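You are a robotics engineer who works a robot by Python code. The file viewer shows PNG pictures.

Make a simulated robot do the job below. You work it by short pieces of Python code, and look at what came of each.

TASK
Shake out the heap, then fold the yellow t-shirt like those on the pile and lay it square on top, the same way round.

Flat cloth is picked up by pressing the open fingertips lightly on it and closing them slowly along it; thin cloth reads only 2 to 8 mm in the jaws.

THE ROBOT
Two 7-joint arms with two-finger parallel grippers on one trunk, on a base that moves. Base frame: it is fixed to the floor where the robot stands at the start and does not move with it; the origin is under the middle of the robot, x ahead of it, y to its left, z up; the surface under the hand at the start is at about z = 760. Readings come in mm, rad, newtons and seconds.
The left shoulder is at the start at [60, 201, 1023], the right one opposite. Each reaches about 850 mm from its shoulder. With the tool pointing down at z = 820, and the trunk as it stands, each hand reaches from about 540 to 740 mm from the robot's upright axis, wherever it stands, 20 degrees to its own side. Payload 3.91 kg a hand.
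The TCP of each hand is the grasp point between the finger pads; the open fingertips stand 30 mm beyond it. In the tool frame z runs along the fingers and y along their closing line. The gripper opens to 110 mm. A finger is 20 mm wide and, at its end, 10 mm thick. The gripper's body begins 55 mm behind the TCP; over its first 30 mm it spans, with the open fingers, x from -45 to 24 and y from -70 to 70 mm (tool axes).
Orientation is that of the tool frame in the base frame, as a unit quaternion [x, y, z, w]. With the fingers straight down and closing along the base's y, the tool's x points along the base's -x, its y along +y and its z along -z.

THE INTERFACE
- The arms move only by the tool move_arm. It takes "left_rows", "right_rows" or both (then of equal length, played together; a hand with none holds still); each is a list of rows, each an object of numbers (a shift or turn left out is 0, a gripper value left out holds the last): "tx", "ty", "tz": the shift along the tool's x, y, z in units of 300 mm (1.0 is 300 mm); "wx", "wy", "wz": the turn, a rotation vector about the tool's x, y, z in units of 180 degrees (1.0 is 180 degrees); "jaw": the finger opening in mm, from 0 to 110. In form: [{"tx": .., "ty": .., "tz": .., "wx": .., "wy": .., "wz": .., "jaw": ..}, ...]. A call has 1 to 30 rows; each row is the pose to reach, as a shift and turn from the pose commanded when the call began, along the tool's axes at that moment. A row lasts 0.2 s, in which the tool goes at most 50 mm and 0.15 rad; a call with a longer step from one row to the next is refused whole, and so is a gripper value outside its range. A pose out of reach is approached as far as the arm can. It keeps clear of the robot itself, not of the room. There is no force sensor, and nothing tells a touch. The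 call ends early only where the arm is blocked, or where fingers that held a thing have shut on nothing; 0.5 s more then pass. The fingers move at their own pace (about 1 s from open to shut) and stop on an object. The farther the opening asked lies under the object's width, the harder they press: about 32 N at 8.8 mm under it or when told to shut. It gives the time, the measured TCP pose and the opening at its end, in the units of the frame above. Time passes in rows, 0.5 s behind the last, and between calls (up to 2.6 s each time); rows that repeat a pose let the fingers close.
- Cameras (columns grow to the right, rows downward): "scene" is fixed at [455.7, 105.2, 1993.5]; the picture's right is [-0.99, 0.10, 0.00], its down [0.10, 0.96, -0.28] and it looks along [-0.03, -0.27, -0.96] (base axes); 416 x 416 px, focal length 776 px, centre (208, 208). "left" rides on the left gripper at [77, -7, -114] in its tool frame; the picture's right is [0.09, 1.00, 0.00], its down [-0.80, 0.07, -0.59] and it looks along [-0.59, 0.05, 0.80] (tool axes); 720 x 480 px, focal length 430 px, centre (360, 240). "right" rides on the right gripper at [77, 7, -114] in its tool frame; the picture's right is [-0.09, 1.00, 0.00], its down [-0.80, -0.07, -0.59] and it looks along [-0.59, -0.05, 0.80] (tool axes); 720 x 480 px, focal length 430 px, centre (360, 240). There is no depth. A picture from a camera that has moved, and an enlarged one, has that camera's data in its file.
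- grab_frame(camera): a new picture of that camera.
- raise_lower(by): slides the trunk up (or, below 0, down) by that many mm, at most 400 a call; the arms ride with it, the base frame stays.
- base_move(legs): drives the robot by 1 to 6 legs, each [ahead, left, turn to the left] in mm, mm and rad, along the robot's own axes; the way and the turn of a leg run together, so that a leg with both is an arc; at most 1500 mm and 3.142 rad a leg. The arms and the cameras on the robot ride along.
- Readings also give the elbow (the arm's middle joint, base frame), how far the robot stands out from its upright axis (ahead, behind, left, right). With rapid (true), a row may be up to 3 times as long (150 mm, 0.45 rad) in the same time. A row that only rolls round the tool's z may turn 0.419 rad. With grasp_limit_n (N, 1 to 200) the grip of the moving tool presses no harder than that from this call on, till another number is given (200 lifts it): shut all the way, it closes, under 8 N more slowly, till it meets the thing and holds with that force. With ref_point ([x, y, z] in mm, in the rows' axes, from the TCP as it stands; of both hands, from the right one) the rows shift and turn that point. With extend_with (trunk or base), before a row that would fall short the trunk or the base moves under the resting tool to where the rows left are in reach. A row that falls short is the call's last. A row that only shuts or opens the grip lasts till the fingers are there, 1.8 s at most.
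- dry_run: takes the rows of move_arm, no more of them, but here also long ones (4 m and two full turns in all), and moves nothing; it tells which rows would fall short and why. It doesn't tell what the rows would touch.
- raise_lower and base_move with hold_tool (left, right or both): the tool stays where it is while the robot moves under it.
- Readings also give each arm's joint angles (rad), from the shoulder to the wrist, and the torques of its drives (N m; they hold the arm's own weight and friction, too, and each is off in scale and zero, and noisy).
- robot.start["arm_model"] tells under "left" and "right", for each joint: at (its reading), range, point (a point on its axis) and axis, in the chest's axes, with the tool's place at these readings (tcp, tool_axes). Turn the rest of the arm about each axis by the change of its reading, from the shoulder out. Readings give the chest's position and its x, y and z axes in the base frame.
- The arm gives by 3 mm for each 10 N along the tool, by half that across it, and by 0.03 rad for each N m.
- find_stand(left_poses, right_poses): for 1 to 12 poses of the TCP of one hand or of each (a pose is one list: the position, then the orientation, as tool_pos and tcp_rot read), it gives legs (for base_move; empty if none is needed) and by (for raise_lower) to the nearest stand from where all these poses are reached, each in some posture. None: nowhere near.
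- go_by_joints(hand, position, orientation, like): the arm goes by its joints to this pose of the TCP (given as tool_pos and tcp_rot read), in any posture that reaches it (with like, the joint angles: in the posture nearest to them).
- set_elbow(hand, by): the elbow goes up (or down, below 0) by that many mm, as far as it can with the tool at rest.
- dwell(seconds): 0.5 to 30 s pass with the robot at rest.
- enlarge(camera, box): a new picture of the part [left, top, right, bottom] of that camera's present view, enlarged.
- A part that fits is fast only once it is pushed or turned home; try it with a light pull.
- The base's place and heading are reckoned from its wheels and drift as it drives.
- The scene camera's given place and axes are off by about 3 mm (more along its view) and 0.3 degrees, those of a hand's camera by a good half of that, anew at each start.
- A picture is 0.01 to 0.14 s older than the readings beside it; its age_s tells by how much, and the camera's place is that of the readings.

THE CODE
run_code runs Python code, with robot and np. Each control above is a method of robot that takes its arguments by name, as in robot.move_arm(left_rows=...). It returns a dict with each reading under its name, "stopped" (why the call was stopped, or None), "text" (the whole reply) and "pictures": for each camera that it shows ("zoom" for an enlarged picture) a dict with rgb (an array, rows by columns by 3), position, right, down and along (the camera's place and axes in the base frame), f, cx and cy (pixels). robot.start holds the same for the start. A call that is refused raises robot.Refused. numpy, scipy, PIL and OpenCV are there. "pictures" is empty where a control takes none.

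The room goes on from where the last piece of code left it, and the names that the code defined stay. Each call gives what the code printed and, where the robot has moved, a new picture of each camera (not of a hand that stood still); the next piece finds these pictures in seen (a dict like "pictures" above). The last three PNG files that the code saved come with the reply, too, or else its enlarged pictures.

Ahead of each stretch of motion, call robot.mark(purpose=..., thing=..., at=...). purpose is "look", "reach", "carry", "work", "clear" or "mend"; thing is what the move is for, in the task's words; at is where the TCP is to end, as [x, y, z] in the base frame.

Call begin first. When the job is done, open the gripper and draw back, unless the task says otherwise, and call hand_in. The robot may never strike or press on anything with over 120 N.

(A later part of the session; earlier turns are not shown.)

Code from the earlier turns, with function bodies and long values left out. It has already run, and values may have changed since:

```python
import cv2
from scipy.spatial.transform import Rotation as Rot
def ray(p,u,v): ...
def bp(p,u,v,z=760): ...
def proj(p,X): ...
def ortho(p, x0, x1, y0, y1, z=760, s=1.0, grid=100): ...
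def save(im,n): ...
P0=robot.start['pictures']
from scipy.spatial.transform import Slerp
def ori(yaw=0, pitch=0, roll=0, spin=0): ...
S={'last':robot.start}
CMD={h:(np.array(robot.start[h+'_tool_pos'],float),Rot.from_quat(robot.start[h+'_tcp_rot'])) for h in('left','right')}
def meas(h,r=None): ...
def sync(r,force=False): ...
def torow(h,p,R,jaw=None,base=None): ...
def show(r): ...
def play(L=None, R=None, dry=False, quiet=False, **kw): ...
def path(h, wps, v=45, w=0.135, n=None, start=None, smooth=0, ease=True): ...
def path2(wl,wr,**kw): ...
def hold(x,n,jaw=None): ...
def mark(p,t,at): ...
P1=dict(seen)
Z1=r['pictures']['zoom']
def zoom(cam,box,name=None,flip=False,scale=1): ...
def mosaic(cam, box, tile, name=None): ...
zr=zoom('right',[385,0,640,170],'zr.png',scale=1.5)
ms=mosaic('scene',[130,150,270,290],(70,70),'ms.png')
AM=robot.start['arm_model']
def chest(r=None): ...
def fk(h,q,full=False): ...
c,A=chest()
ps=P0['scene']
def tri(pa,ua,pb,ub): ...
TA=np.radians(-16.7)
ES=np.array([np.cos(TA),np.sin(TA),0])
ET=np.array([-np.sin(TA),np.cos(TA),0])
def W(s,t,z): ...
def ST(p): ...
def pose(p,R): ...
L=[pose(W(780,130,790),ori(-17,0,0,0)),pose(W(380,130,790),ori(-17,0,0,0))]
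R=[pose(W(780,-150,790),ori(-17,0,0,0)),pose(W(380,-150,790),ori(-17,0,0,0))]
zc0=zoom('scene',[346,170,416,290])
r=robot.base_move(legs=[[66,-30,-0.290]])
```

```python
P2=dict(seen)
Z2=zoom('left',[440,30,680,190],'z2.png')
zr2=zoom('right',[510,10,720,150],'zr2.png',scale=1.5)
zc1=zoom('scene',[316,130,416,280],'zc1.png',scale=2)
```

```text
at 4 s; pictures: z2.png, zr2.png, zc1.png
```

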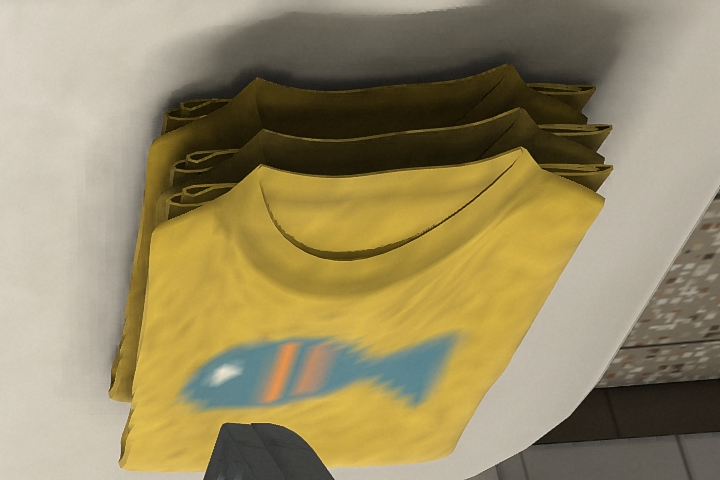

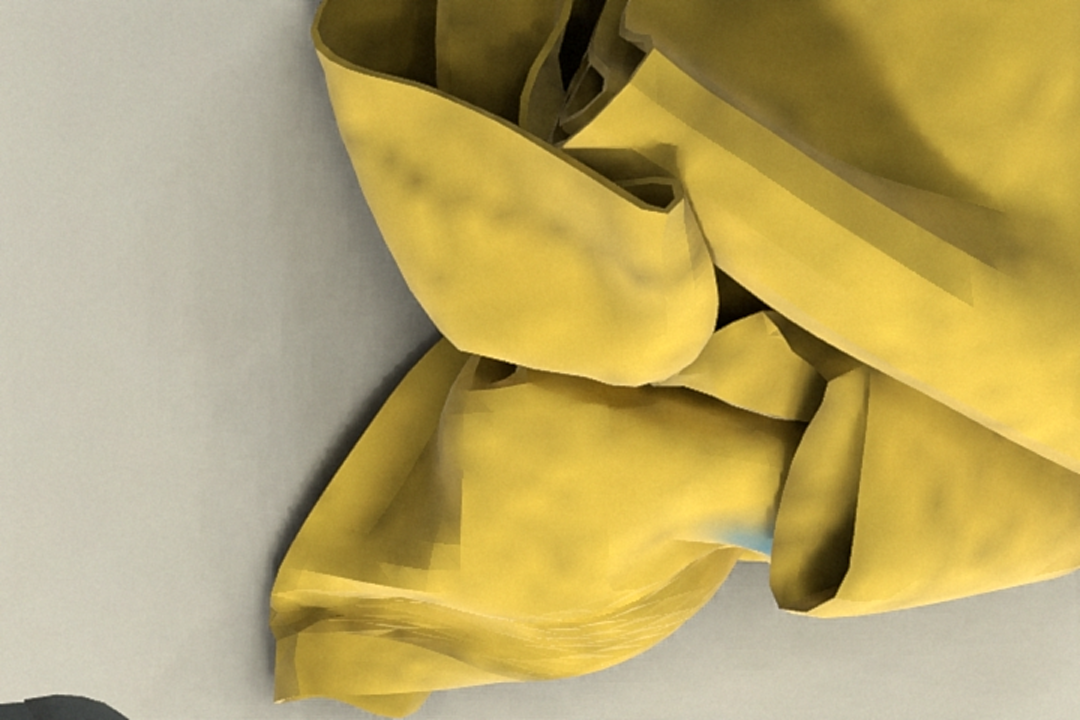

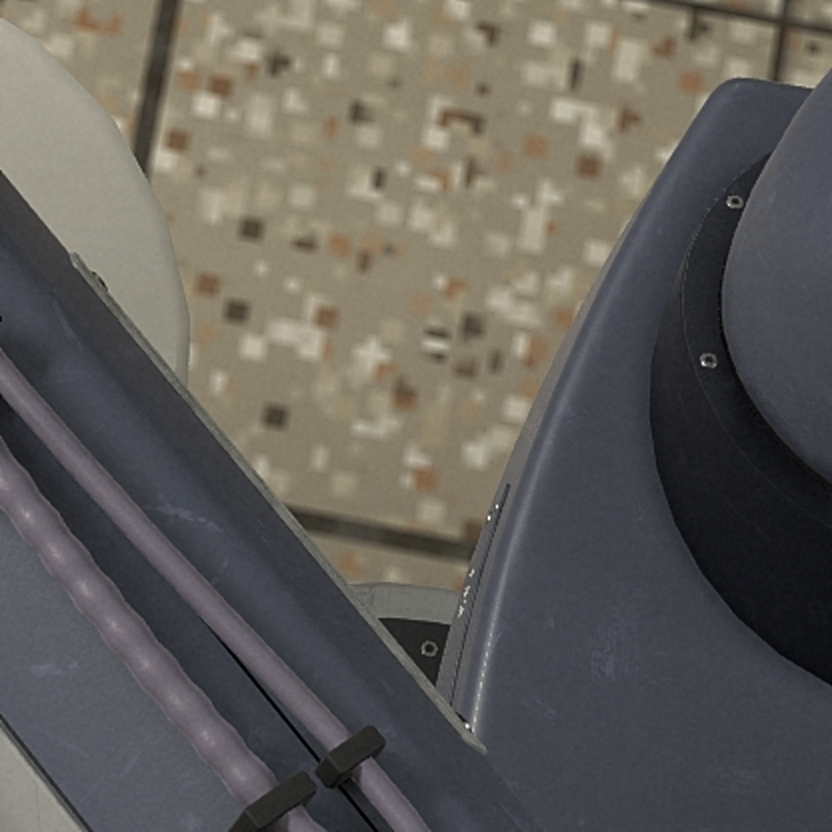

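```python
pairs={'neckL':((253,296),(523,148)),'neckR':((467,326),(261,165)),'shL':((187,243),(604,198)),'shR':((555,290),(153,230)),'farL':((268,64),(452,457)),'farR':((553,96),(120,467)),'eye':((470,160),(224,374)),
'neckL2':((246,332),(521,108)),'neckL3':((247,372),(510,64)),'neckR2':((453,358),(264,129)),'neckR3':((447,406),(258,78))}
PILE={}
for k,(a,b) in pairs.items():
    X,e=tri(Z1,(720-a[0],480-a[1]),Z2,b); PILE[k]=X; print(k,X,ST(X),e)
f=lambda u,v:(u/1.5,v/1.5)
for k,a,b in[('neck',(58,637),(276,700)),('neck2',(65,545),(275,590)),('seam end',(205,383),(445,337)),('ridge',(195,410),(468,357)),('sleeve',(198,372),(452,347)),('cuffcorner',(130,82),(315,35)),('loop',(318,278),(668,211)),('sleeve2',(320,436),(640,386)),('blue',(380,590),(770,550)),('flap',(388,648),(780,608))]:
    X,e=tri(zr,f(*a),zr2,f(*b)); print(k,X,ST(X),e, proj(ms,X).round())
# chest: features seen before and after the base move
def rob2w(r):
    c,A=chest(r); return c,A
c0,A0=chest(robot.start); c1,A1=chest()
def inrob(p,c,A):
    q=dict(p); q['position']=A.T@(np.array(p['position'])-c)+[0,0,c[2]]
    for k in('right','down','along'): q[k]=A.T@np.array(p[k])
    return q
a=inrob(zc0,c0,A0); b=inrob(zc1,c1,A1); print(zc0['f'],zc1['f'])
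for k,u,v in[('screw1',(381,134),(735/2,202/2)),('screw2',(402,243),(708/2,360/2)),('corner',(349,49),(728/2,80/2)),('label',(287,340),(508/2,485/2))]:
    print(k,tri(a,u,b,v))
```

```text
neckL [850.7 -64.2 830.1] [833.3 183.  830.1] 1.2
neckR [ 813.6 -152.1  832.1] [823.   88.1 832.1] 2.3
shL [884.3 -38.5 837.1] [858.1 217.2 837.1] 0.3
shR [ 825.2 -196.1  837. ] [846.7  49.3 837. ] 2.0
farL [1042.6 -100.4  842.1] [1027.5  203.4  842.1] 2.4
farR [ 983.4 -250.7  842. ] [1014.    42.5  842. ] 1.5
eye [ 934.9 -189.   836.4] [949.8  87.6 836.4] 1.0
neckL2 [851.1 -61.1 810.3] [832.8 186.  810.3] 1.6
neckL3 [847.1 -61.1 790.7] [828.9 184.9 790.7] 1.7
neckR2 [ 819.  -149.1  809.9] [827.3  92.5 809.9] 1.6
neckR3 [ 818.2 -147.9  783.3] [826.2  93.5 783.3] 1.6
neck [ 495.4 -346.1  777.4] [ 574.  -189.1  777.4] 0.5 [158.  18.]
neck2 [ 472.  -343.5  776. ] [ 550.8 -193.4  776. ] 0.3 [242.  20.]
seam end [ 434.4 -309.2  776. ] [ 504.9 -171.3  776. ] 2.5 [388. 123.]
ridge [ 432.6 -313.5  794.7] [ 504.4 -176.   794.7] 5.6 [391.  85.]
sleeve [ 428.4 -313.6  791.1] [ 500.4 -177.3  791.1] 0.5 [407.  88.]
cuffcorner [ 371.3 -326.4  775.9] [ 449.4 -205.9  775.9] 0.7 [606.  43.]
loop [ 400.3 -296.1  830.7] [ 468.5 -168.6  830.7] 1.7 [516.  90.]
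sleeve2 [ 440.2 -289.1  806.2] [ 504.7 -150.4  806.2] 1.3 [372. 159.]
blue [ 467.6 -278.8  827.8] [ 528.  -132.7  827.8] 1.0 [271. 180.]
flap [ 483.2 -274.7  823.2] [ 541.8 -124.3  823.2] 0.3 [215. 205.]
2691.1 2152.8
screw1 (array([ 124.5, -184.5,  870.6]), np.float64(2.1))
screw2 (array([ 130.2, -130.9,  891. ]), np.float64(1.5))
corner (array([ 125.2, -231.2,  844.9]), np.float64(0.5))
label (array([ 168.8, -107. ,  824.5]), np.float64(2.0))
at 4 s; pictures: none, as the robot has not moved
```

```python
def edgepts(p,a,b,n=25,half=8):
    # strongest grey step across the segment a-b
    g=cv2.GaussianBlur(p['rgb'].astype('f4').mean(2),(0,0),0.7)
    a=np.array(a,float);b=np.array(b,float);d=(b-a)/np.linalg.norm(b-a);nn=np.array([-d[1],d[0]])
    offs=np.arange(-half,half+.01,.25); out=[]
    from scipy.ndimage import map_coordinates
    for t in np.linspace(0,1,n):
        prof=0
        for k in range(-3,4):
            c=a+(b-a)*t+d*k; q=c+offs[:,None]*nn
            prof=prof+map_coordinates(g,[q[:,1]-.5,q[:,0]-.5],order=1,mode='nearest')
        i=np.argmax(np.abs(np.gradient(prof))); out.append(a+(b-a)*t+offs[i]*nn)
    out=np.array(out); 
    vx,vy,x0,y0=cv2.fitLine(out.astype('f4'),cv2.DIST_HUBER,0,.01,.01).ravel()
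    dd=np.array([vx,vy]);o=np.array([x0,y0])
    return o+dd*np.dot(a-o,dd),o+dd*np.dot(b-o,dd)
E={'R scene':(P0['scene'],(5,78),(225,118)),'R right0':(P0['right'],(326,5),(279,295)),'R left1':(P1['left'],(18,5),(118,160)),'R right2':(P2['right'],(481,10),(451,285)),'R left2':(P2['left'],(196,5),(295,175)),
'L left0':(P0['left'],(478,175),(400,297)),'L left1':(P1['left'],(531,5),(447,175)),'L left2':(P2['left'],(716,12),(640,155)),'N scene':(P0['scene'],(296,225),(293,248)),'N scene2':(P2['scene'],(281,305),(262,412)),'F left1':(P1['left'],(210,216),(370,228)),'F left2':(P2['left'],(365,212),(490,204))}
for k,(p,a,b) in E.items():
    a,b=edgepts(p,a,b,half=5)
    print(k,[[ST(bp(p,*q,z))[:2].tolist() for q in(a,b)] for z in(760,780)])
```

```text
R scene [[[863.5, -282.5], [474.5, -278.0]], [[856.1, -274.2], [473.3, -269.8]]]
R right0 [[[456.6, -287.6], [828.4, -294.7]], [[453.7, -286.7], [808.6, -293.6]]]
R left1 [[[715.0, -287.8], [1018.0, -293.0]], [[698.7, -270.2], [988.4, -275.2]]]
R right2 [[[439.8, -285.9], [780.4, -291.6]], [[436.5, -290.5], [761.7, -295.9]]]
R left2 [[[708.9, -281.5], [1057.6, -284.7]], [[696.5, -269.5], [1030.0, -272.6]]]
L left0 [[[467.2, 313.6], [690.1, 309.0]], [[459.6, 303.9], [673.2, 299.5]]]
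L left1 [[[648.6, 309.4], [987.8, 304.3]], [[635.2, 300.8], [959.5, 295.9]]]
L left2 [[[823.0, 298.9], [1094.2, 315.9]], [[805.7, 285.4], [1065.0, 301.7]]]
N scene [[[328.5, -115.1], [328.8, -75.9]], [[329.8, -109.5], [330.1, -70.9]]]
N scene2 [[[330.3, 19.8], [332.5, 188.4]], [[331.6, 23.3], [333.7, 189.1]]]
F left1 [[[1222.0, -178.5], [1226.5, 185.9]], [[1183.5, -165.8], [1187.8, 182.7]]]
F left2 [[[1221.0, -183.0], [1223.0, 77.1]], [[1186.2, -175.4], [1188.1, 73.3]]]
at 4 s; pictures: none, as the robot has not moved
```

```python
g1=np.array([456,-316,790.])
wp=path('left',[(g1+[0,0,95],ori(-42),44)])
play(L=wp,dry=True)
mark('reach','the yellow t-shirt',g1)
r=play(L=wp)
```

```text
every row is in reach
t 6.7 stopped None
  left [455.8, -315.8, 885.9] [0.359, 0.933, 0.0, -0.001] open 44.2 q [-0.709, 1.107, 0.042, 1.197, -0.333, 1.101, 0.473] elb [356.0, -54.0, 1233.0]
  right [312.4, -506.3, 1087.9] [0.144, 0.99, 0.001, -0.001] open 110.0 q [0.141, 0.031, -0.086, 1.616, -0.342, 1.422, -0.187] elb [36.0, -364.0, 1340.0]
  base [56.4, -37.4, -0.283] chest [59.9, -40.1, 1023.2]
at 7 s; pictures: scene, left
```

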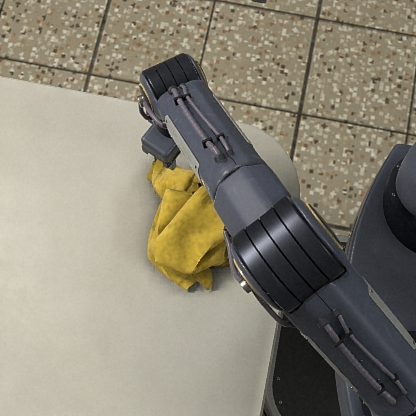

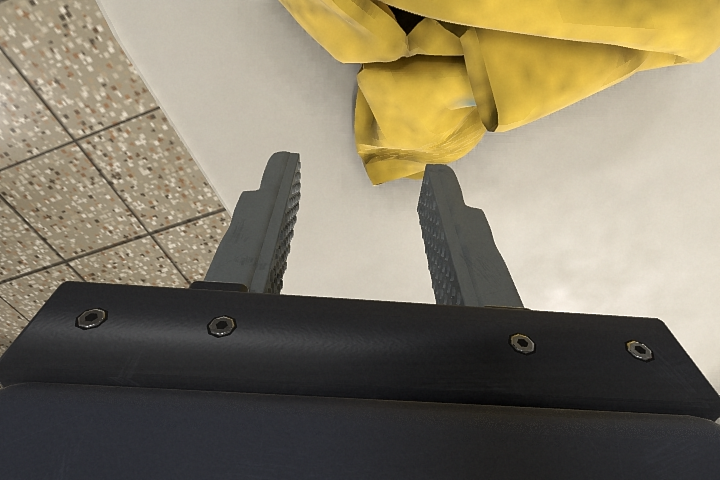

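```python
P3=dict(seen)
def tips(p,R,jaw):
    out=[]
    for sg in(-1,1):
        out.append(np.array([np.asarray(p)+R.apply([x,sg*(jaw/2+y),30]) for x,y in((-10,0),(10,0),(10,10),(-10,10))]))
    return out
def draw(pic,polys,name,scale=1,col=(255,0,0),flip=False):
    im=cv2.resize(np.ascontiguousarray(pic['rgb']),None,fx=scale,fy=scale,interpolation=cv2.INTER_CUBIC)
    for q in polys:
        cv2.polylines(im,[np.round(proj(pic,q)*scale).astype('i4')],True,col,1)
    save(im[::-1,::-1] if flip else im,name)
z3=zoom('left',[280,0,580,200])
draw(z3,tips(g1,ori(-42),44)+tips(g1+[0,0,20],ori(-42),44),'d.png',1.5)
for k,a,b in[('neck',(276,700),(373,184)),('neck2',(275,590),(358,153)),('seam end',(445,337),(357,80)),('blue',(770,550),(475,103)),('flap',(780,608),(488,130))]:
    print(k,tri(zr2,f(*a),P3['left'],b))
```

```text
neck (array([ 503.5, -342.1,  764.2]), np.float64(0.3))
neck2 (array([ 482.3, -338.2,  758.8]), np.float64(1.5))
seam end (array([ 440.4, -308.4,  771.6]), np.float64(10.5))
blue (array([ 478.9, -268.1,  807.5]), np.float64(2.7))
flap (array([ 490. , -268.9,  812.4]), np.float64(0.1))
at 7 s; pictures: d.png
```

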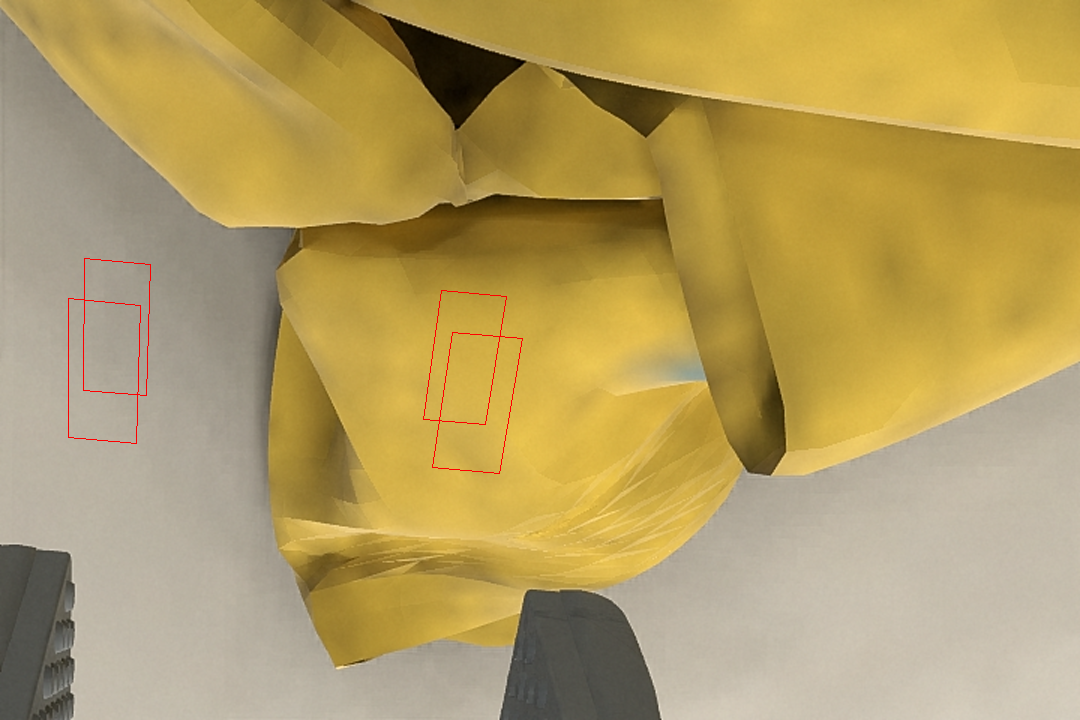

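```python
g1=np.array([460,-312,792.])
wp=path('left',[(g1,ori(-42),44)],v=28)
r=play(L=wp)
print(r['left_joint torques'])
wp=[(g1,ori(-42),j) for j in(36,28,20,12,0,0)]
r=play(L=wp)
```

```text
t 8.2 stopped None
  left [459.7, -312.4, 797.1] [0.358, 0.934, 0.003, 0.0] open 44.2 q [-0.674, 1.255, 0.009, 1.216, -0.358, 0.929, 0.482] elb [371.0, -79.0, 1191.0]
  right [311.9, -506.0, 1087.9] [0.144, 0.99, 0.001, -0.001] open 110.0 q [0.141, 0.031, -0.086, 1.616, -0.342, 1.421, -0.187] elb [37.0, -364.0, 1340.0]
  base [56.4, -37.3, -0.283] chest [59.2, -39.8, 1023.4]
[-3.55, -13.39, 0.34, -4.11, -0.15, -0.53, -0.01]
t 15.3 stopped None
  left [461.3, -312.2, 797.1] [0.358, 0.934, 0.003, 0.003] open 4.2 q [-0.674, 1.253, 0.007, 1.22, -0.36, 0.922, 0.485] elb [371.0, -79.0, 1191.0]
  right [312.3, -506.1, 1088.0] [0.144, 0.99, 0.001, -0.001] open 110.0 q [0.141, 0.031, -0.086, 1.614, -0.34, 1.422, -0.187] elb [37.0, -364.0, 1340.0]
  base [56.4, -37.4, -0.283] chest [59.5, -39.7, 1023.2]
at 15 s; pictures: scene, left
```

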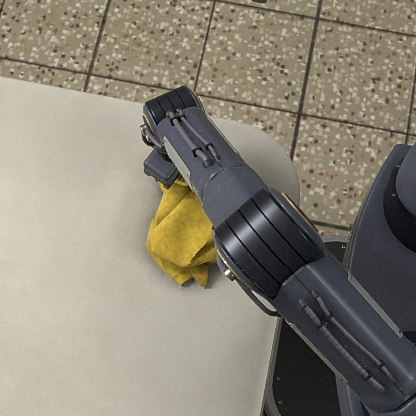

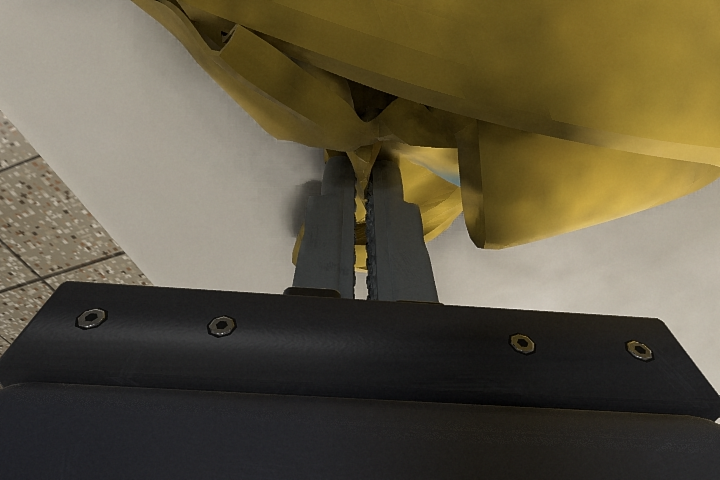

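```python
YA=-16.7
def O(yaw=0,pitch=0,roll=0,spin=0): return ori(YA+yaw,pitch,roll,spin)
hl=W(540,60,1285)
wl=[(g1+[0,10,160],ori(-50),0),(hl,O(0,0,-30,-90),0)]
wr=[(W(390,-270,1070),O(66,64),110)]
L,R=path2(wl,wr,v=40,smooth=80)
print(len(L))
play(L,R,dry=True)
```

```text
15
every row is in reach
at 15 s; pictures: scene
```

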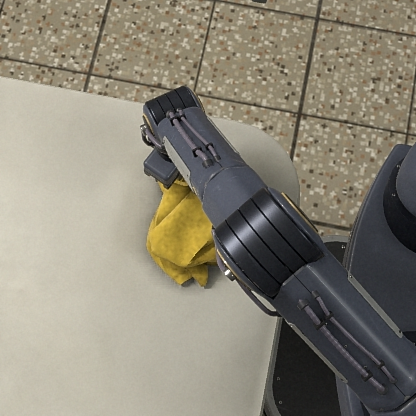

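```python
mark('work','shake out the yellow t-shirt',hl)
r=play(L,R)
```

```text
t 19.4 stopped None
  left [534.8, -98.5, 1285.3] [0.774, 0.578, -0.208, 0.153] open 3.5 q [-0.199, 0.49, 0.417, 0.756, -0.047, 1.841, -1.025] elb [343.0, 164.0, 1314.0]
  right [294.7, -369.4, 1071.1] [-0.354, 0.771, 0.22, 0.482] open 110.0 q [-0.045, -0.171, -0.672, 2.133, 0.73, 1.3, -2.107] elb [-28.0, -344.0, 1335.0]
  base [56.4, -37.3, -0.283] chest [59.7, -39.2, 1023.1]
at 19 s; pictures: scene, right, left
```

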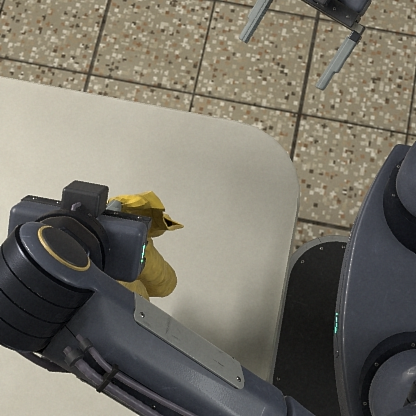

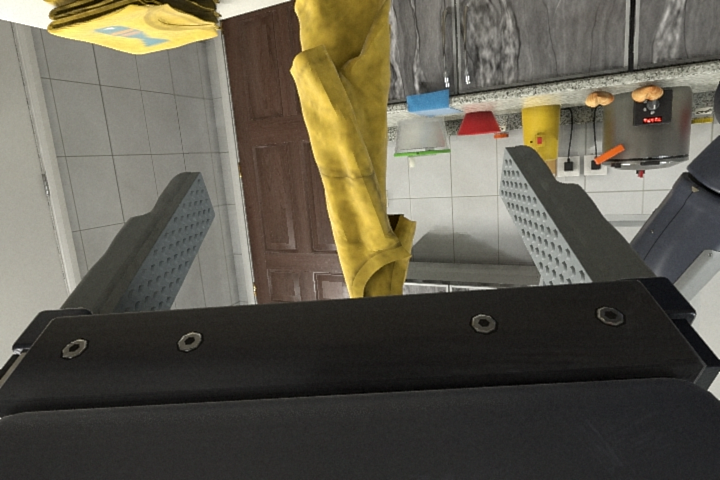

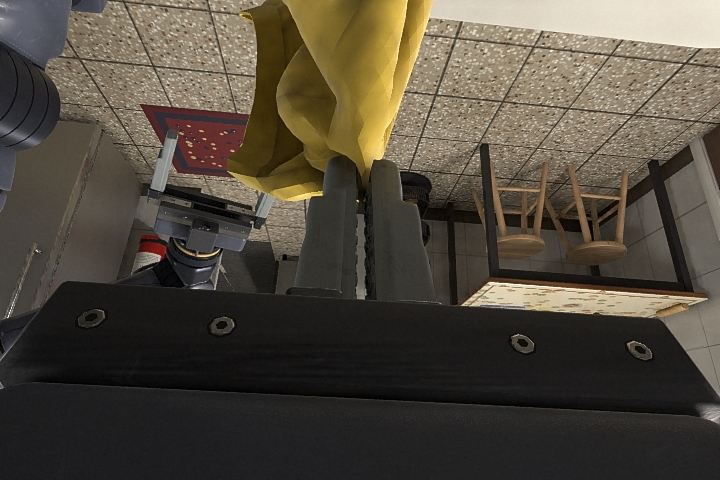

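```python
P4=dict(seen)
m4=mosaic('right',[270,0,450,300],(180,120*0+100),None)
print(m4['rgb'].shape)
def mos(cam,box,k=4,name=None,flip=True,out=None):
    tw,th=(720//k,480//k) if cam!='scene' else (416//k,416//k)
    l,t,r_,b=box
    Wd,Hd=(720,480) if cam!='scene' else (416,416)
    nx=int(np.ceil((r_-l)/tw));ny=int(np.ceil((b-t)/th))
    l=min(l,Wd-nx*tw);t=min(t,Hd-ny*th)
    p=mosaic(cam,[l,t,l+nx*tw,t+ny*th],(tw,th))
    sc=p['rgb'].shape[1]/(nx*tw)
    x0=int((box[0]-l)*sc);y0=int((box[1]-t)*sc)
    p['rgb']=p['rgb'][y0:int((box[3]-t)*sc),x0:int((box[2]-l)*sc)]; p['cx']-=x0;p['cy']-=y0
    if flip and cam!='scene':
        h,w=p['rgb'].shape[:2]
        p['rgb']=np.ascontiguousarray(p['rgb'][::-1,::-1]); p['cx']=w-p['cx'];p['cy']=h-p['cy'];p['right']=-np.array(p['right']);p['down']=-np.array(p['down'])
    if name: save(p['rgb'],name)
    return p
m4=mos('right',[270,0,450,300],4,'a.png')
s4=mos('scene',[90,180,194,310],4,None); save(cv2.resize(s4['rgb'],None,fx=2,fy=2,interpolation=cv2.INTER_CUBIC),'b.png')
l4=mos('left',[200,0,460,220],4,'c.png')
```

```text
(1440, 720, 3)
at 22 s; pictures: a.png, b.png, c.png
```

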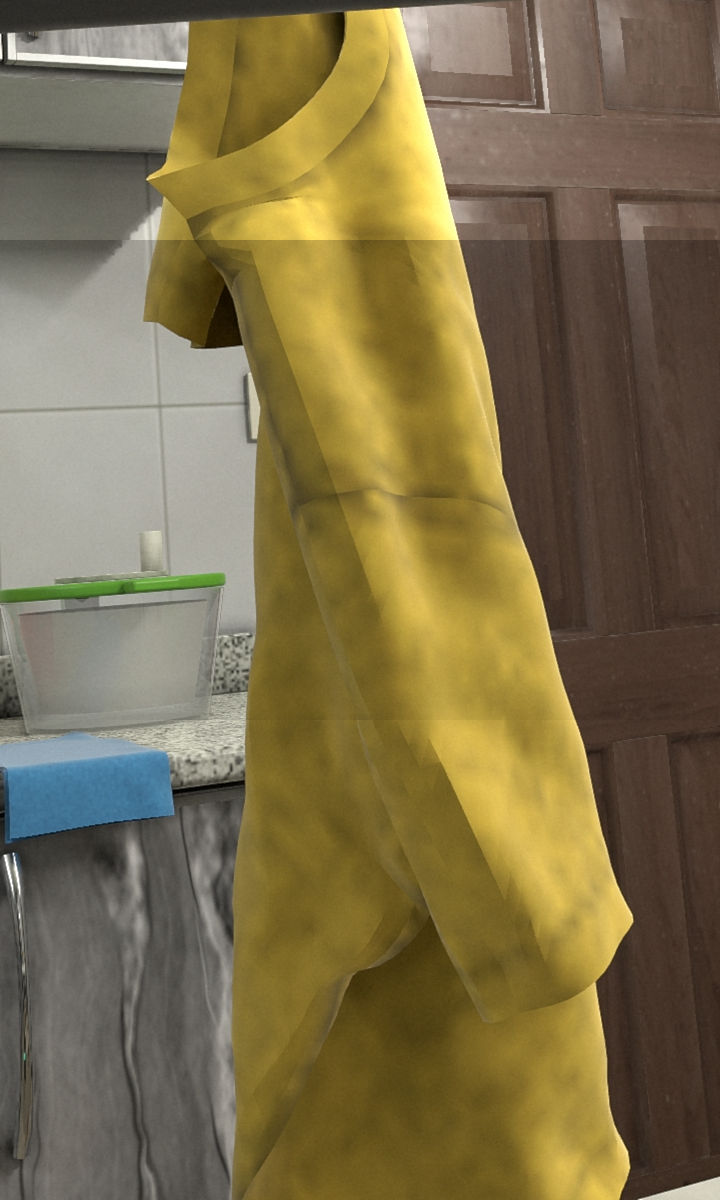

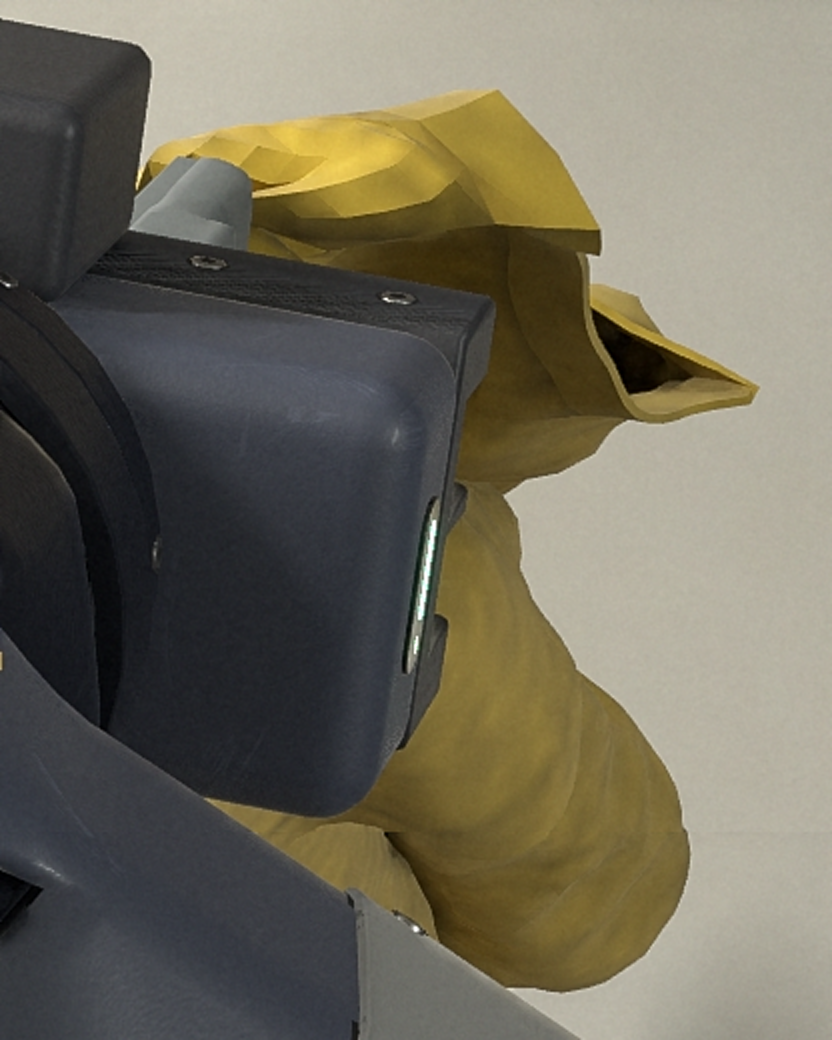

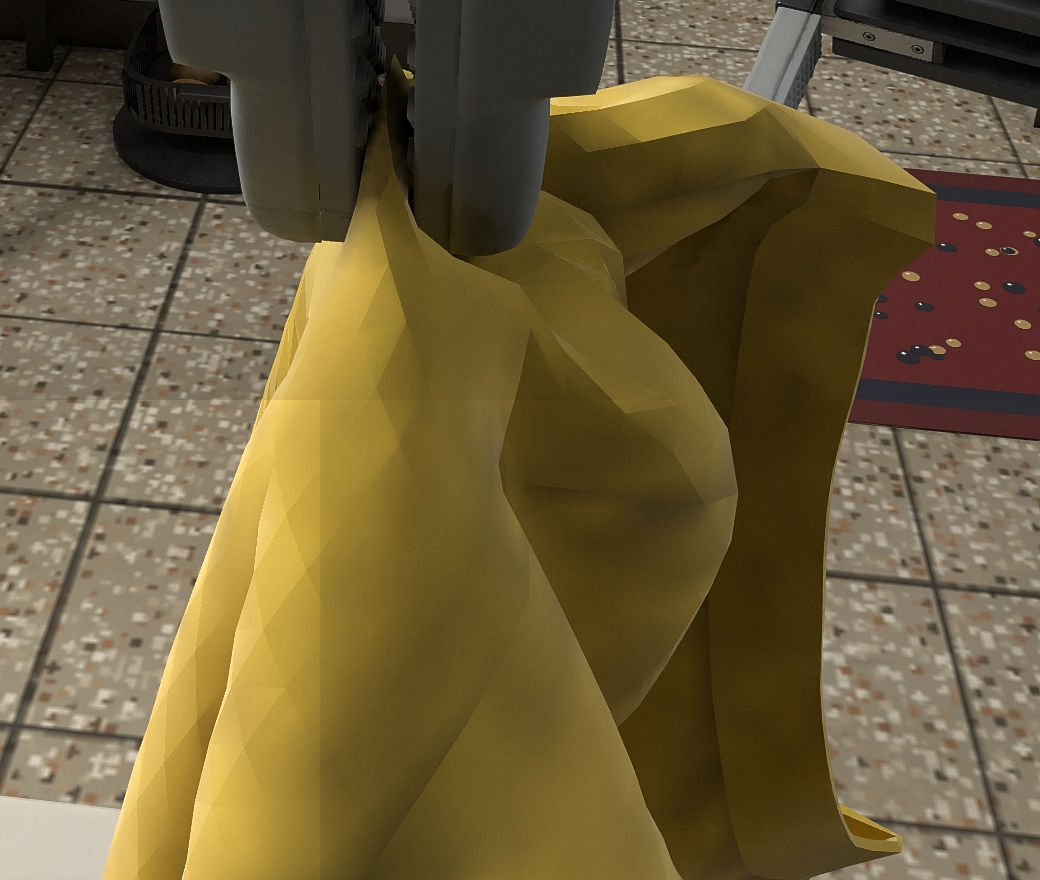

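```python
X,e=tri(m4,(148,180),s4,(757/2,390/2)); print('neckB',X,ST(X),e)
X,e=tri(m4,(148,180),l4,(900,845)); print('neckB',X,ST(X),e)
X,e=tri(s4,(757/2,390/2),l4,(900,845)); print('neckB',X,ST(X),e)
X,e=tri(s4,(600/2,240/2),l4,(935,215)); print('neckA',X,ST(X),e)
print('cam',ST(m4['position']))
polys=[]
for k,uv in[('band',(190,222)),('mid',(240,330)),('tip',(297,510)),('pit',(513,515)),('cuff',(487,1020)),('cuff2',(632,918)),('slA',(145,320))]:
    d=ray(m4,*uv); o=np.array(m4['position'])
    pts=[o+d*(t-o@ET)/(d@ET) for t in(0,20,40,60)]
    print(k,[ST(p).tolist() for p in pts],(proj(s4,np.array(pts))*2).round().tolist())
    polys.append(np.array(pts))
draw(s4,polys,'d.png',2)
```

```text
neckB [ 460.9 -115.5 1150.7] [ 474.7   21.8 1150.7] 3.5
neckB [ 460.5 -115.5 1151. ] [ 474.3   21.7 1151. ] 4.2
neckB [ 459.4 -113.9 1151.9] [ 472.8   22.9 1151.9] 0.5
neckA [ 476.4 -108.7 1252.5] [ 487.5   32.8 1252.5] 0.6
cam [ 326.  -390.9 1052. ]
band [[478.9, -0.0, 1135.5], [486.7, 20.0, 1139.8], [494.6, 40.0, 1144.1], [502.4, 60.0, 1148.4]] [[750.0, 260.0], [668.0, 375.0], [583.0, 493.0], [497.0, 613.0]]
mid [[490.4, 0.0, 1108.4], [498.8, 20.0, 1111.3], [507.2, 40.0, 1114.2], [515.6, 60.0, 1117.1]] [[679.0, 296.0], [595.0, 410.0], [509.0, 525.0], [422.0, 643.0]]
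tip [[502.4, -0.0, 1063.5], [511.5, 20.0, 1064.1], [520.5, 40.0, 1064.7], [529.5, 60.0, 1065.3]] [[615.0, 359.0], [531.0, 471.0], [446.0, 584.0], [360.0, 698.0]]
pit [[564.2, -0.0, 1058.6], [576.4, 20.0, 1058.9], [588.5, 40.0, 1059.3], [600.7, 60.0, 1059.6]] [[229.0, 295.0], [124.0, 402.0], [18.0, 510.0], [-89.0, 620.0]]
cuff [[543.6, -0.0, 937.8], [554.8, 20.0, 931.9], [565.9, 40.0, 926.1], [577.0, 60.0, 920.3]] [[421.0, 500.0], [337.0, 605.0], [253.0, 711.0], [170.0, 816.0]]
cuff2 [[588.7, 0.0, 954.4], [602.2, 20.0, 949.4], [615.6, 40.0, 944.4], [629.0, 60.0, 939.4]] [[157.0, 430.0], [59.0, 533.0], [-39.0, 636.0], [-137.0, 740.0]]
slA [[465.8, 0.0, 1111.1], [472.9, 20.0, 1114.2], [480.1, 40.0, 1117.2], [487.2, 60.0, 1120.2]] [[843.0, 321.0], [768.0, 437.0], [692.0, 555.0], [614.0, 675.0]]
at 22 s; pictures: d.png
```

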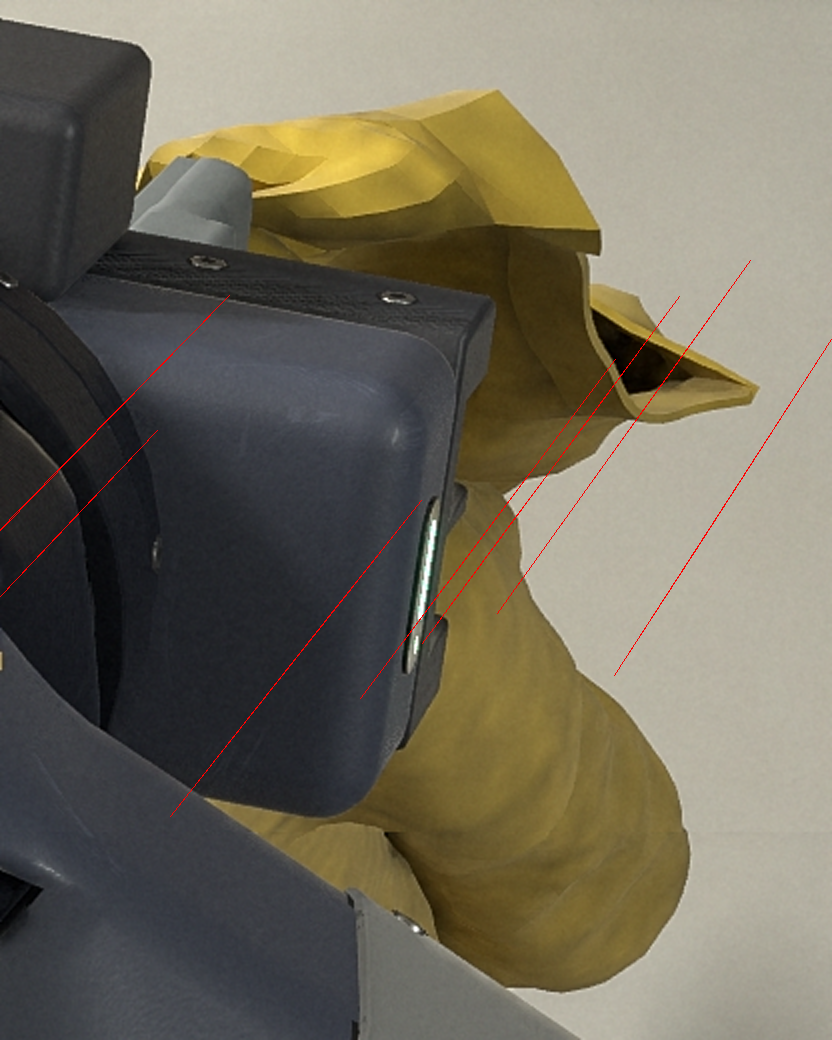

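```python
piv=W(540,47,1263)
Rz=Rot.from_euler('z',35,degrees=True)
hl2=piv+Rz.apply(hl-piv)
tipB=W(534,0,1064)
Rg=O(35,75)
pre=tipB-Rg.apply([0,0,115])
L,R=path2([(hl2,Rz*CMD['left'][1],0)],[(pre,Rg,60)],v=35,w=0.1)
play(L,R,dry=True)
mark('reach','the yellow t-shirt, other shoulder',tipB)
r=play(L,R)
```

```text
every row is in reach
t 25.1 stopped None
  left [526.8, -97.6, 1285.3] [0.568, 0.782, -0.153, 0.208] open 3.5 q [-0.291, 0.288, 0.309, 1.052, -0.164, 1.524, -0.463] elb [285.0, 194.0, 1337.0]
  right [404.9, -186.7, 1094.5] [-0.126, 0.783, 0.098, 0.601] open 60.0 q [0.649, -0.225, 1.051, 2.522, 2.721, 0.447, -2.943] elb [-18.0, -299.0, 1349.0]
  base [56.4, -37.4, -0.283] chest [59.7, -38.7, 1023.2]
at 25 s; pictures: scene, right, left
```

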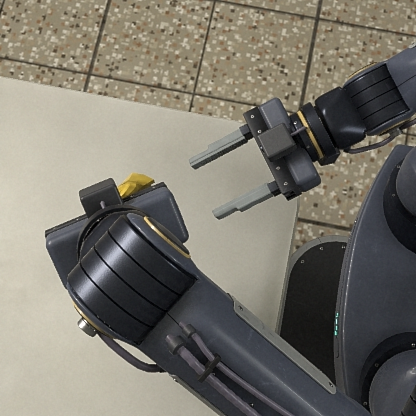

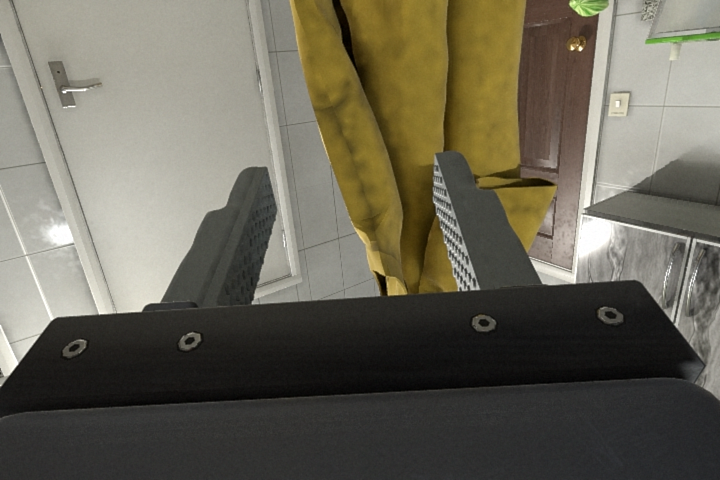

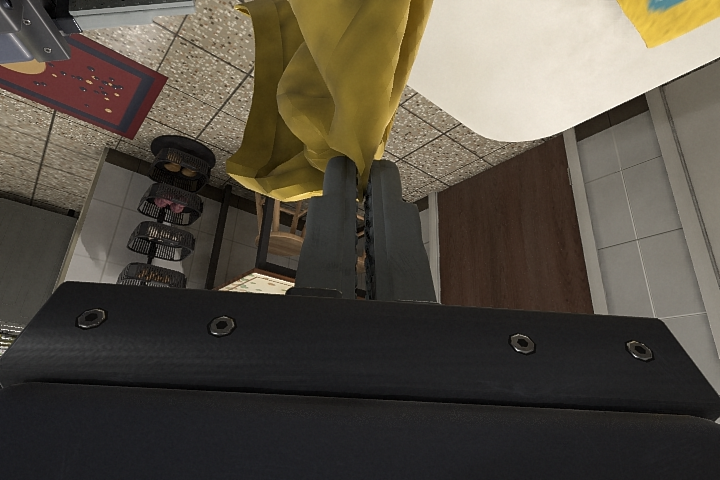

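```python
P5=dict(seen)
m5=mos('right',[250,0,580,300],3,'a.png')
m4r=dict(m4); m4r['position']=piv+Rz.apply(np.array(m4['position'])-piv)
for k in('right','down','along'): m4r[k]=Rz.apply(m4[k])
polys=[]
for uv in[(190,222),(240,330),(297,510),(513,515)]:
    d=ray(m4r,*uv); o=m4r['position']; polys.append(np.array([o+d*k for k in(380,480)]))
draw(m5,polys,'d.png',1)
```

```text
at 25 s; pictures: a.png, d.png
```

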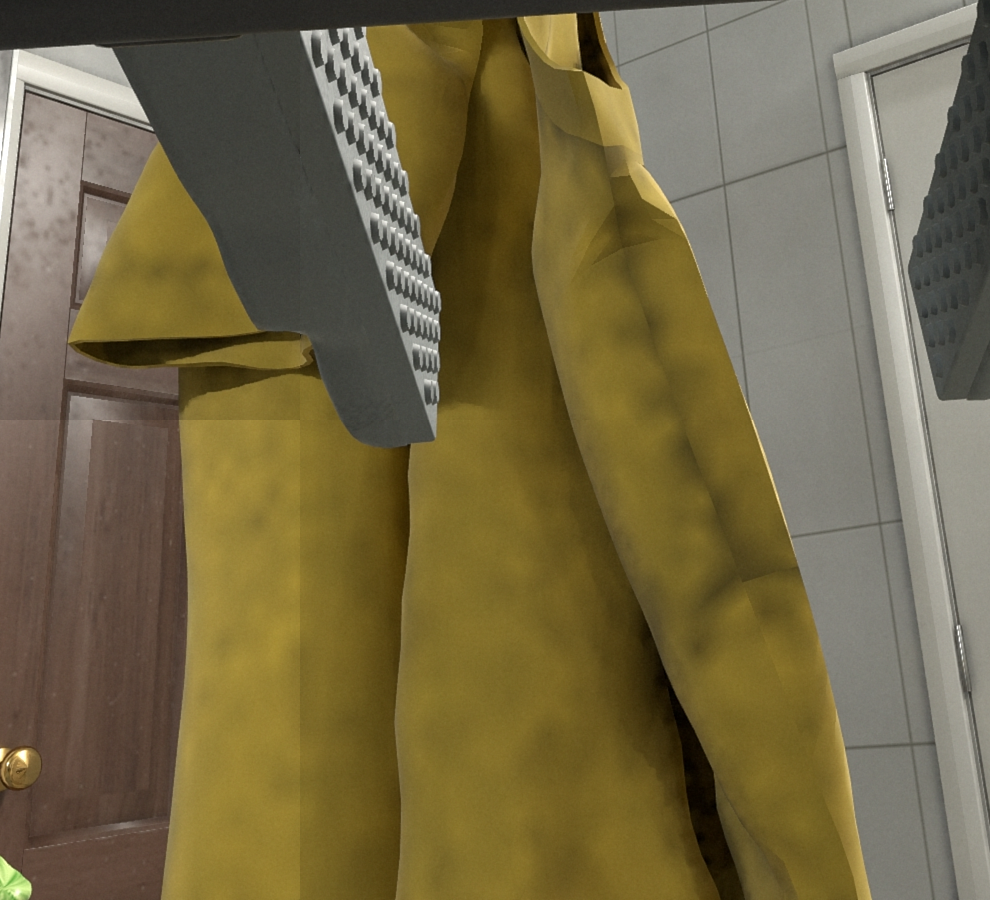

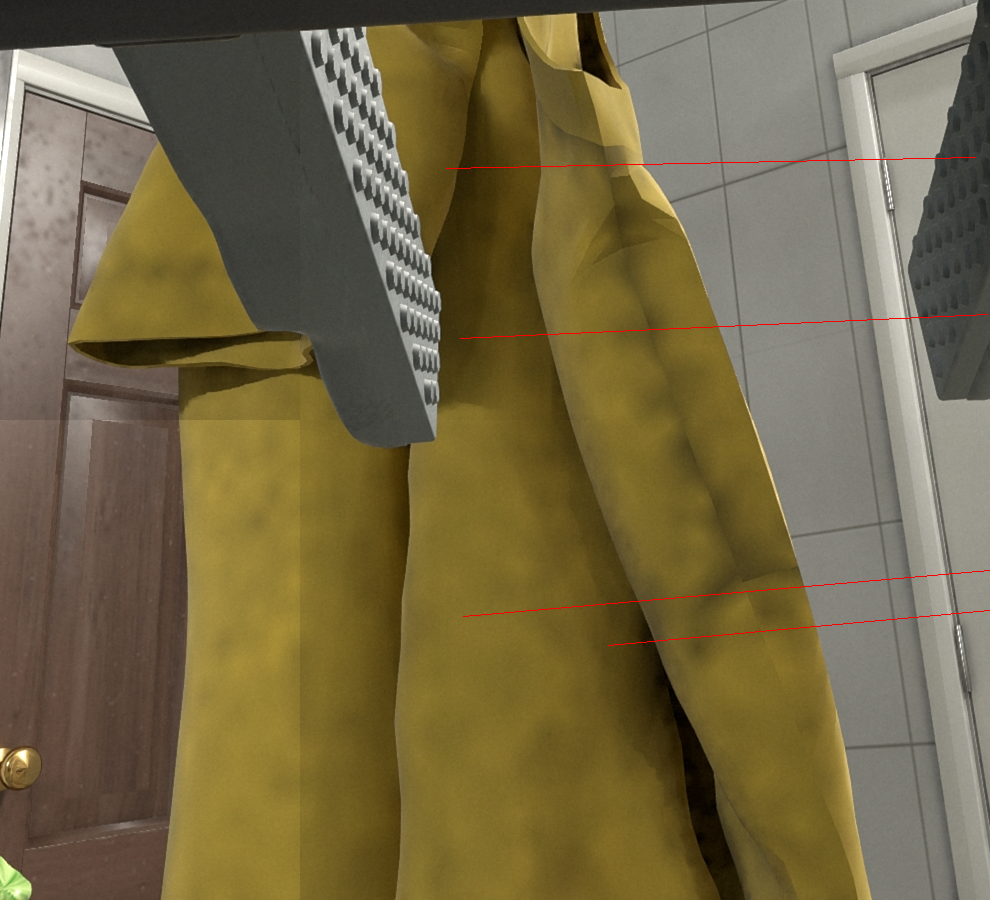

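```python
X,e=tri(m4r,(297,510),m5,(715,595)); print(X,ST(X),e)
X2,e=tri(m4r,(240,330),m5,(635,330)); print(X2,ST(X2),e)
print('in tool frame',Rg.inv().apply(X-pre))
gB=X+Rg.apply([0,0,-2])+np.array([0,0,6])
R=path('right',[(gB,Rg,56)],v=30)
R+=hold(R[-1],1,0)
play(R=R,dry=True)
mark('reach','the yellow t-shirt, other shoulder',gB)
r=play(R=R)
```

```text
[ 510.4 -160.9 1063.6] [ 535.1   -7.4 1063.6] 0.1
[ 499.7 -153.4 1110.7] [ 522.7   -3.3 1110.7] 0.0
in tool frame [  1.25647183  -6.73449187 111.85626463]
every row is in reach
t 32.3 stopped None
  left [527.0, -96.9, 1285.4] [0.568, 0.782, -0.153, 0.208] open 3.5 q [-0.291, 0.286, 0.311, 1.054, -0.162, 1.524, -0.463] elb [285.0, 194.0, 1337.0]
  right [507.3, -159.4, 1071.0] [-0.127, 0.781, 0.098, 0.603] open 2.8 q [1.681, -0.642, 1.932, 2.26, 2.569, 0.74, -2.513] elb [108.0, -162.0, 1347.0]
  base [56.4, -37.4, -0.283] chest [60.1, -38.3, 1023.2]
at 32 s; pictures: scene, right
```

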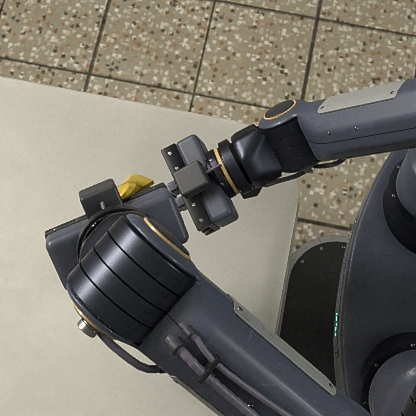

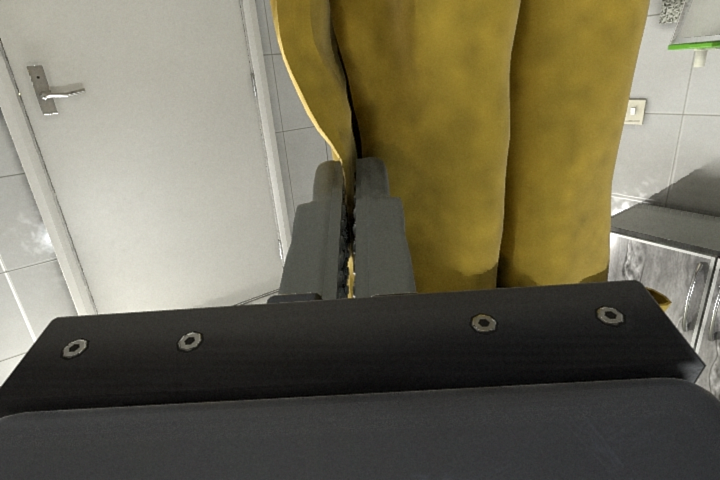

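```python
def tcp(pinch,R,d=20): return np.asarray(pinch)-R.apply([0,0,d])
def pinch(h,d=20): return CMD[h][0]+CMD[h][1].apply([0,0,d])
pl0=pinch('left'); pr0=pinch('right'); print(ST(pl0),ST(pr0),np.linalg.norm(pl0-pr0))
pl1=W(540,85,1250); pr1=W(540,-122,1250)
RL=O(-90,30); RR=O(90,30)
sl=Slerp([0,1],Rot.concatenate([CMD['left'][1],RL])); sr=Slerp([0,1],Rot.concatenate([CMD['right'][1],RR]))
N=12; L=[];R=[]
d0=pr0-pl0; d1=pr1-pl1
for i in range(1,N+1):
    u=i/N; u=0.5*u+0.5*(3*u*u-2*u**3)
    a=pl0+(pl1-pl0)*u; d=d0+(d1-d0)*u; d=d/np.linalg.norm(d)*(np.linalg.norm(d0)*(1-u)+np.linalg.norm(d1)*u-12*np.sin(np.pi*u))
    L.append((tcp(a,sl(u)),sl(u),0)); R.append((tcp(a+d,sr(u)),sr(u),0))
play(L,R,dry=True)
```

```text
[ 538.3   49.5 1267.7] [ 549.4    2.5 1064.9] 208.3933236384876
every row is in reach
at 32 s; pictures: scene
```

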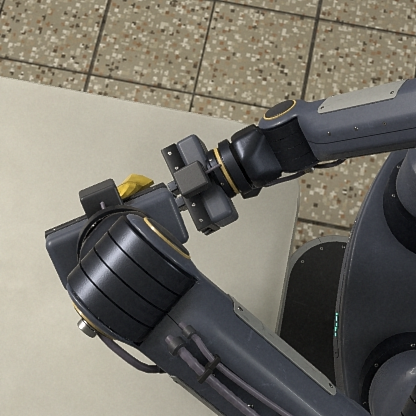

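```python
mark('work','shake out the yellow t-shirt',R[-1][0])
r=play(L,R)
```

```text
t 35.2 stopped None
  left [544.7, -64.1, 1268.0] [0.775, 0.576, -0.208, 0.153] open 3.5 q [-0.105, 0.429, 0.393, 0.857, -0.005, 1.813, -1.119] elb [333.0, 187.0, 1317.0]
  right [477.8, -279.6, 1268.6] [-0.579, 0.774, 0.151, 0.206] open 2.8 q [2.253, -0.609, 1.838, 0.88, 0.833, 1.988, -1.56] elb [189.0, -239.0, 1335.0]
  base [56.4, -37.4, -0.283] chest [60.7, -38.6, 1022.6]
at 35 s; pictures: scene, right, left
```

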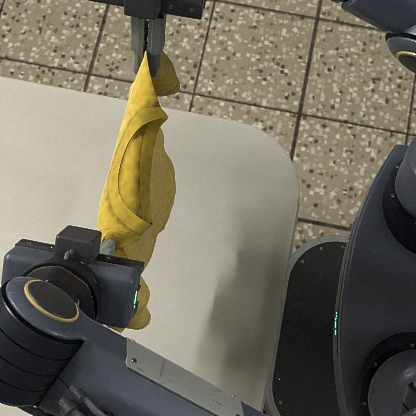

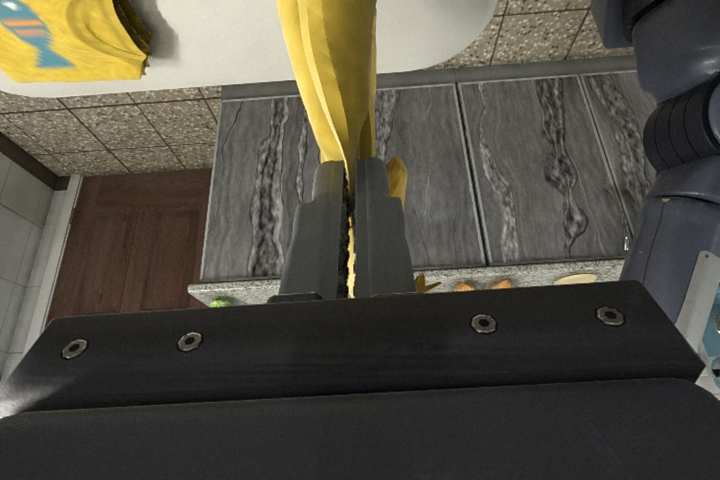

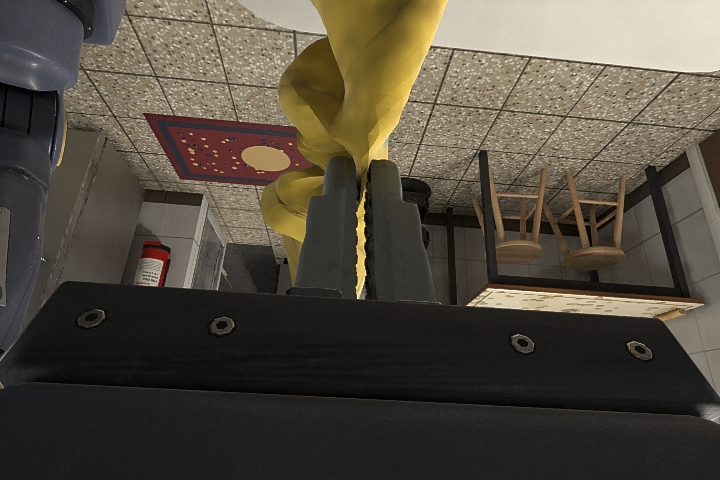

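```python
s6=mos('scene',[60,30,220,342],4,'a.png')
l6=mos('left',[240,0,480,300],3,'b.png')
```

```text
at 38 s; pictures: a.png, b.png
```

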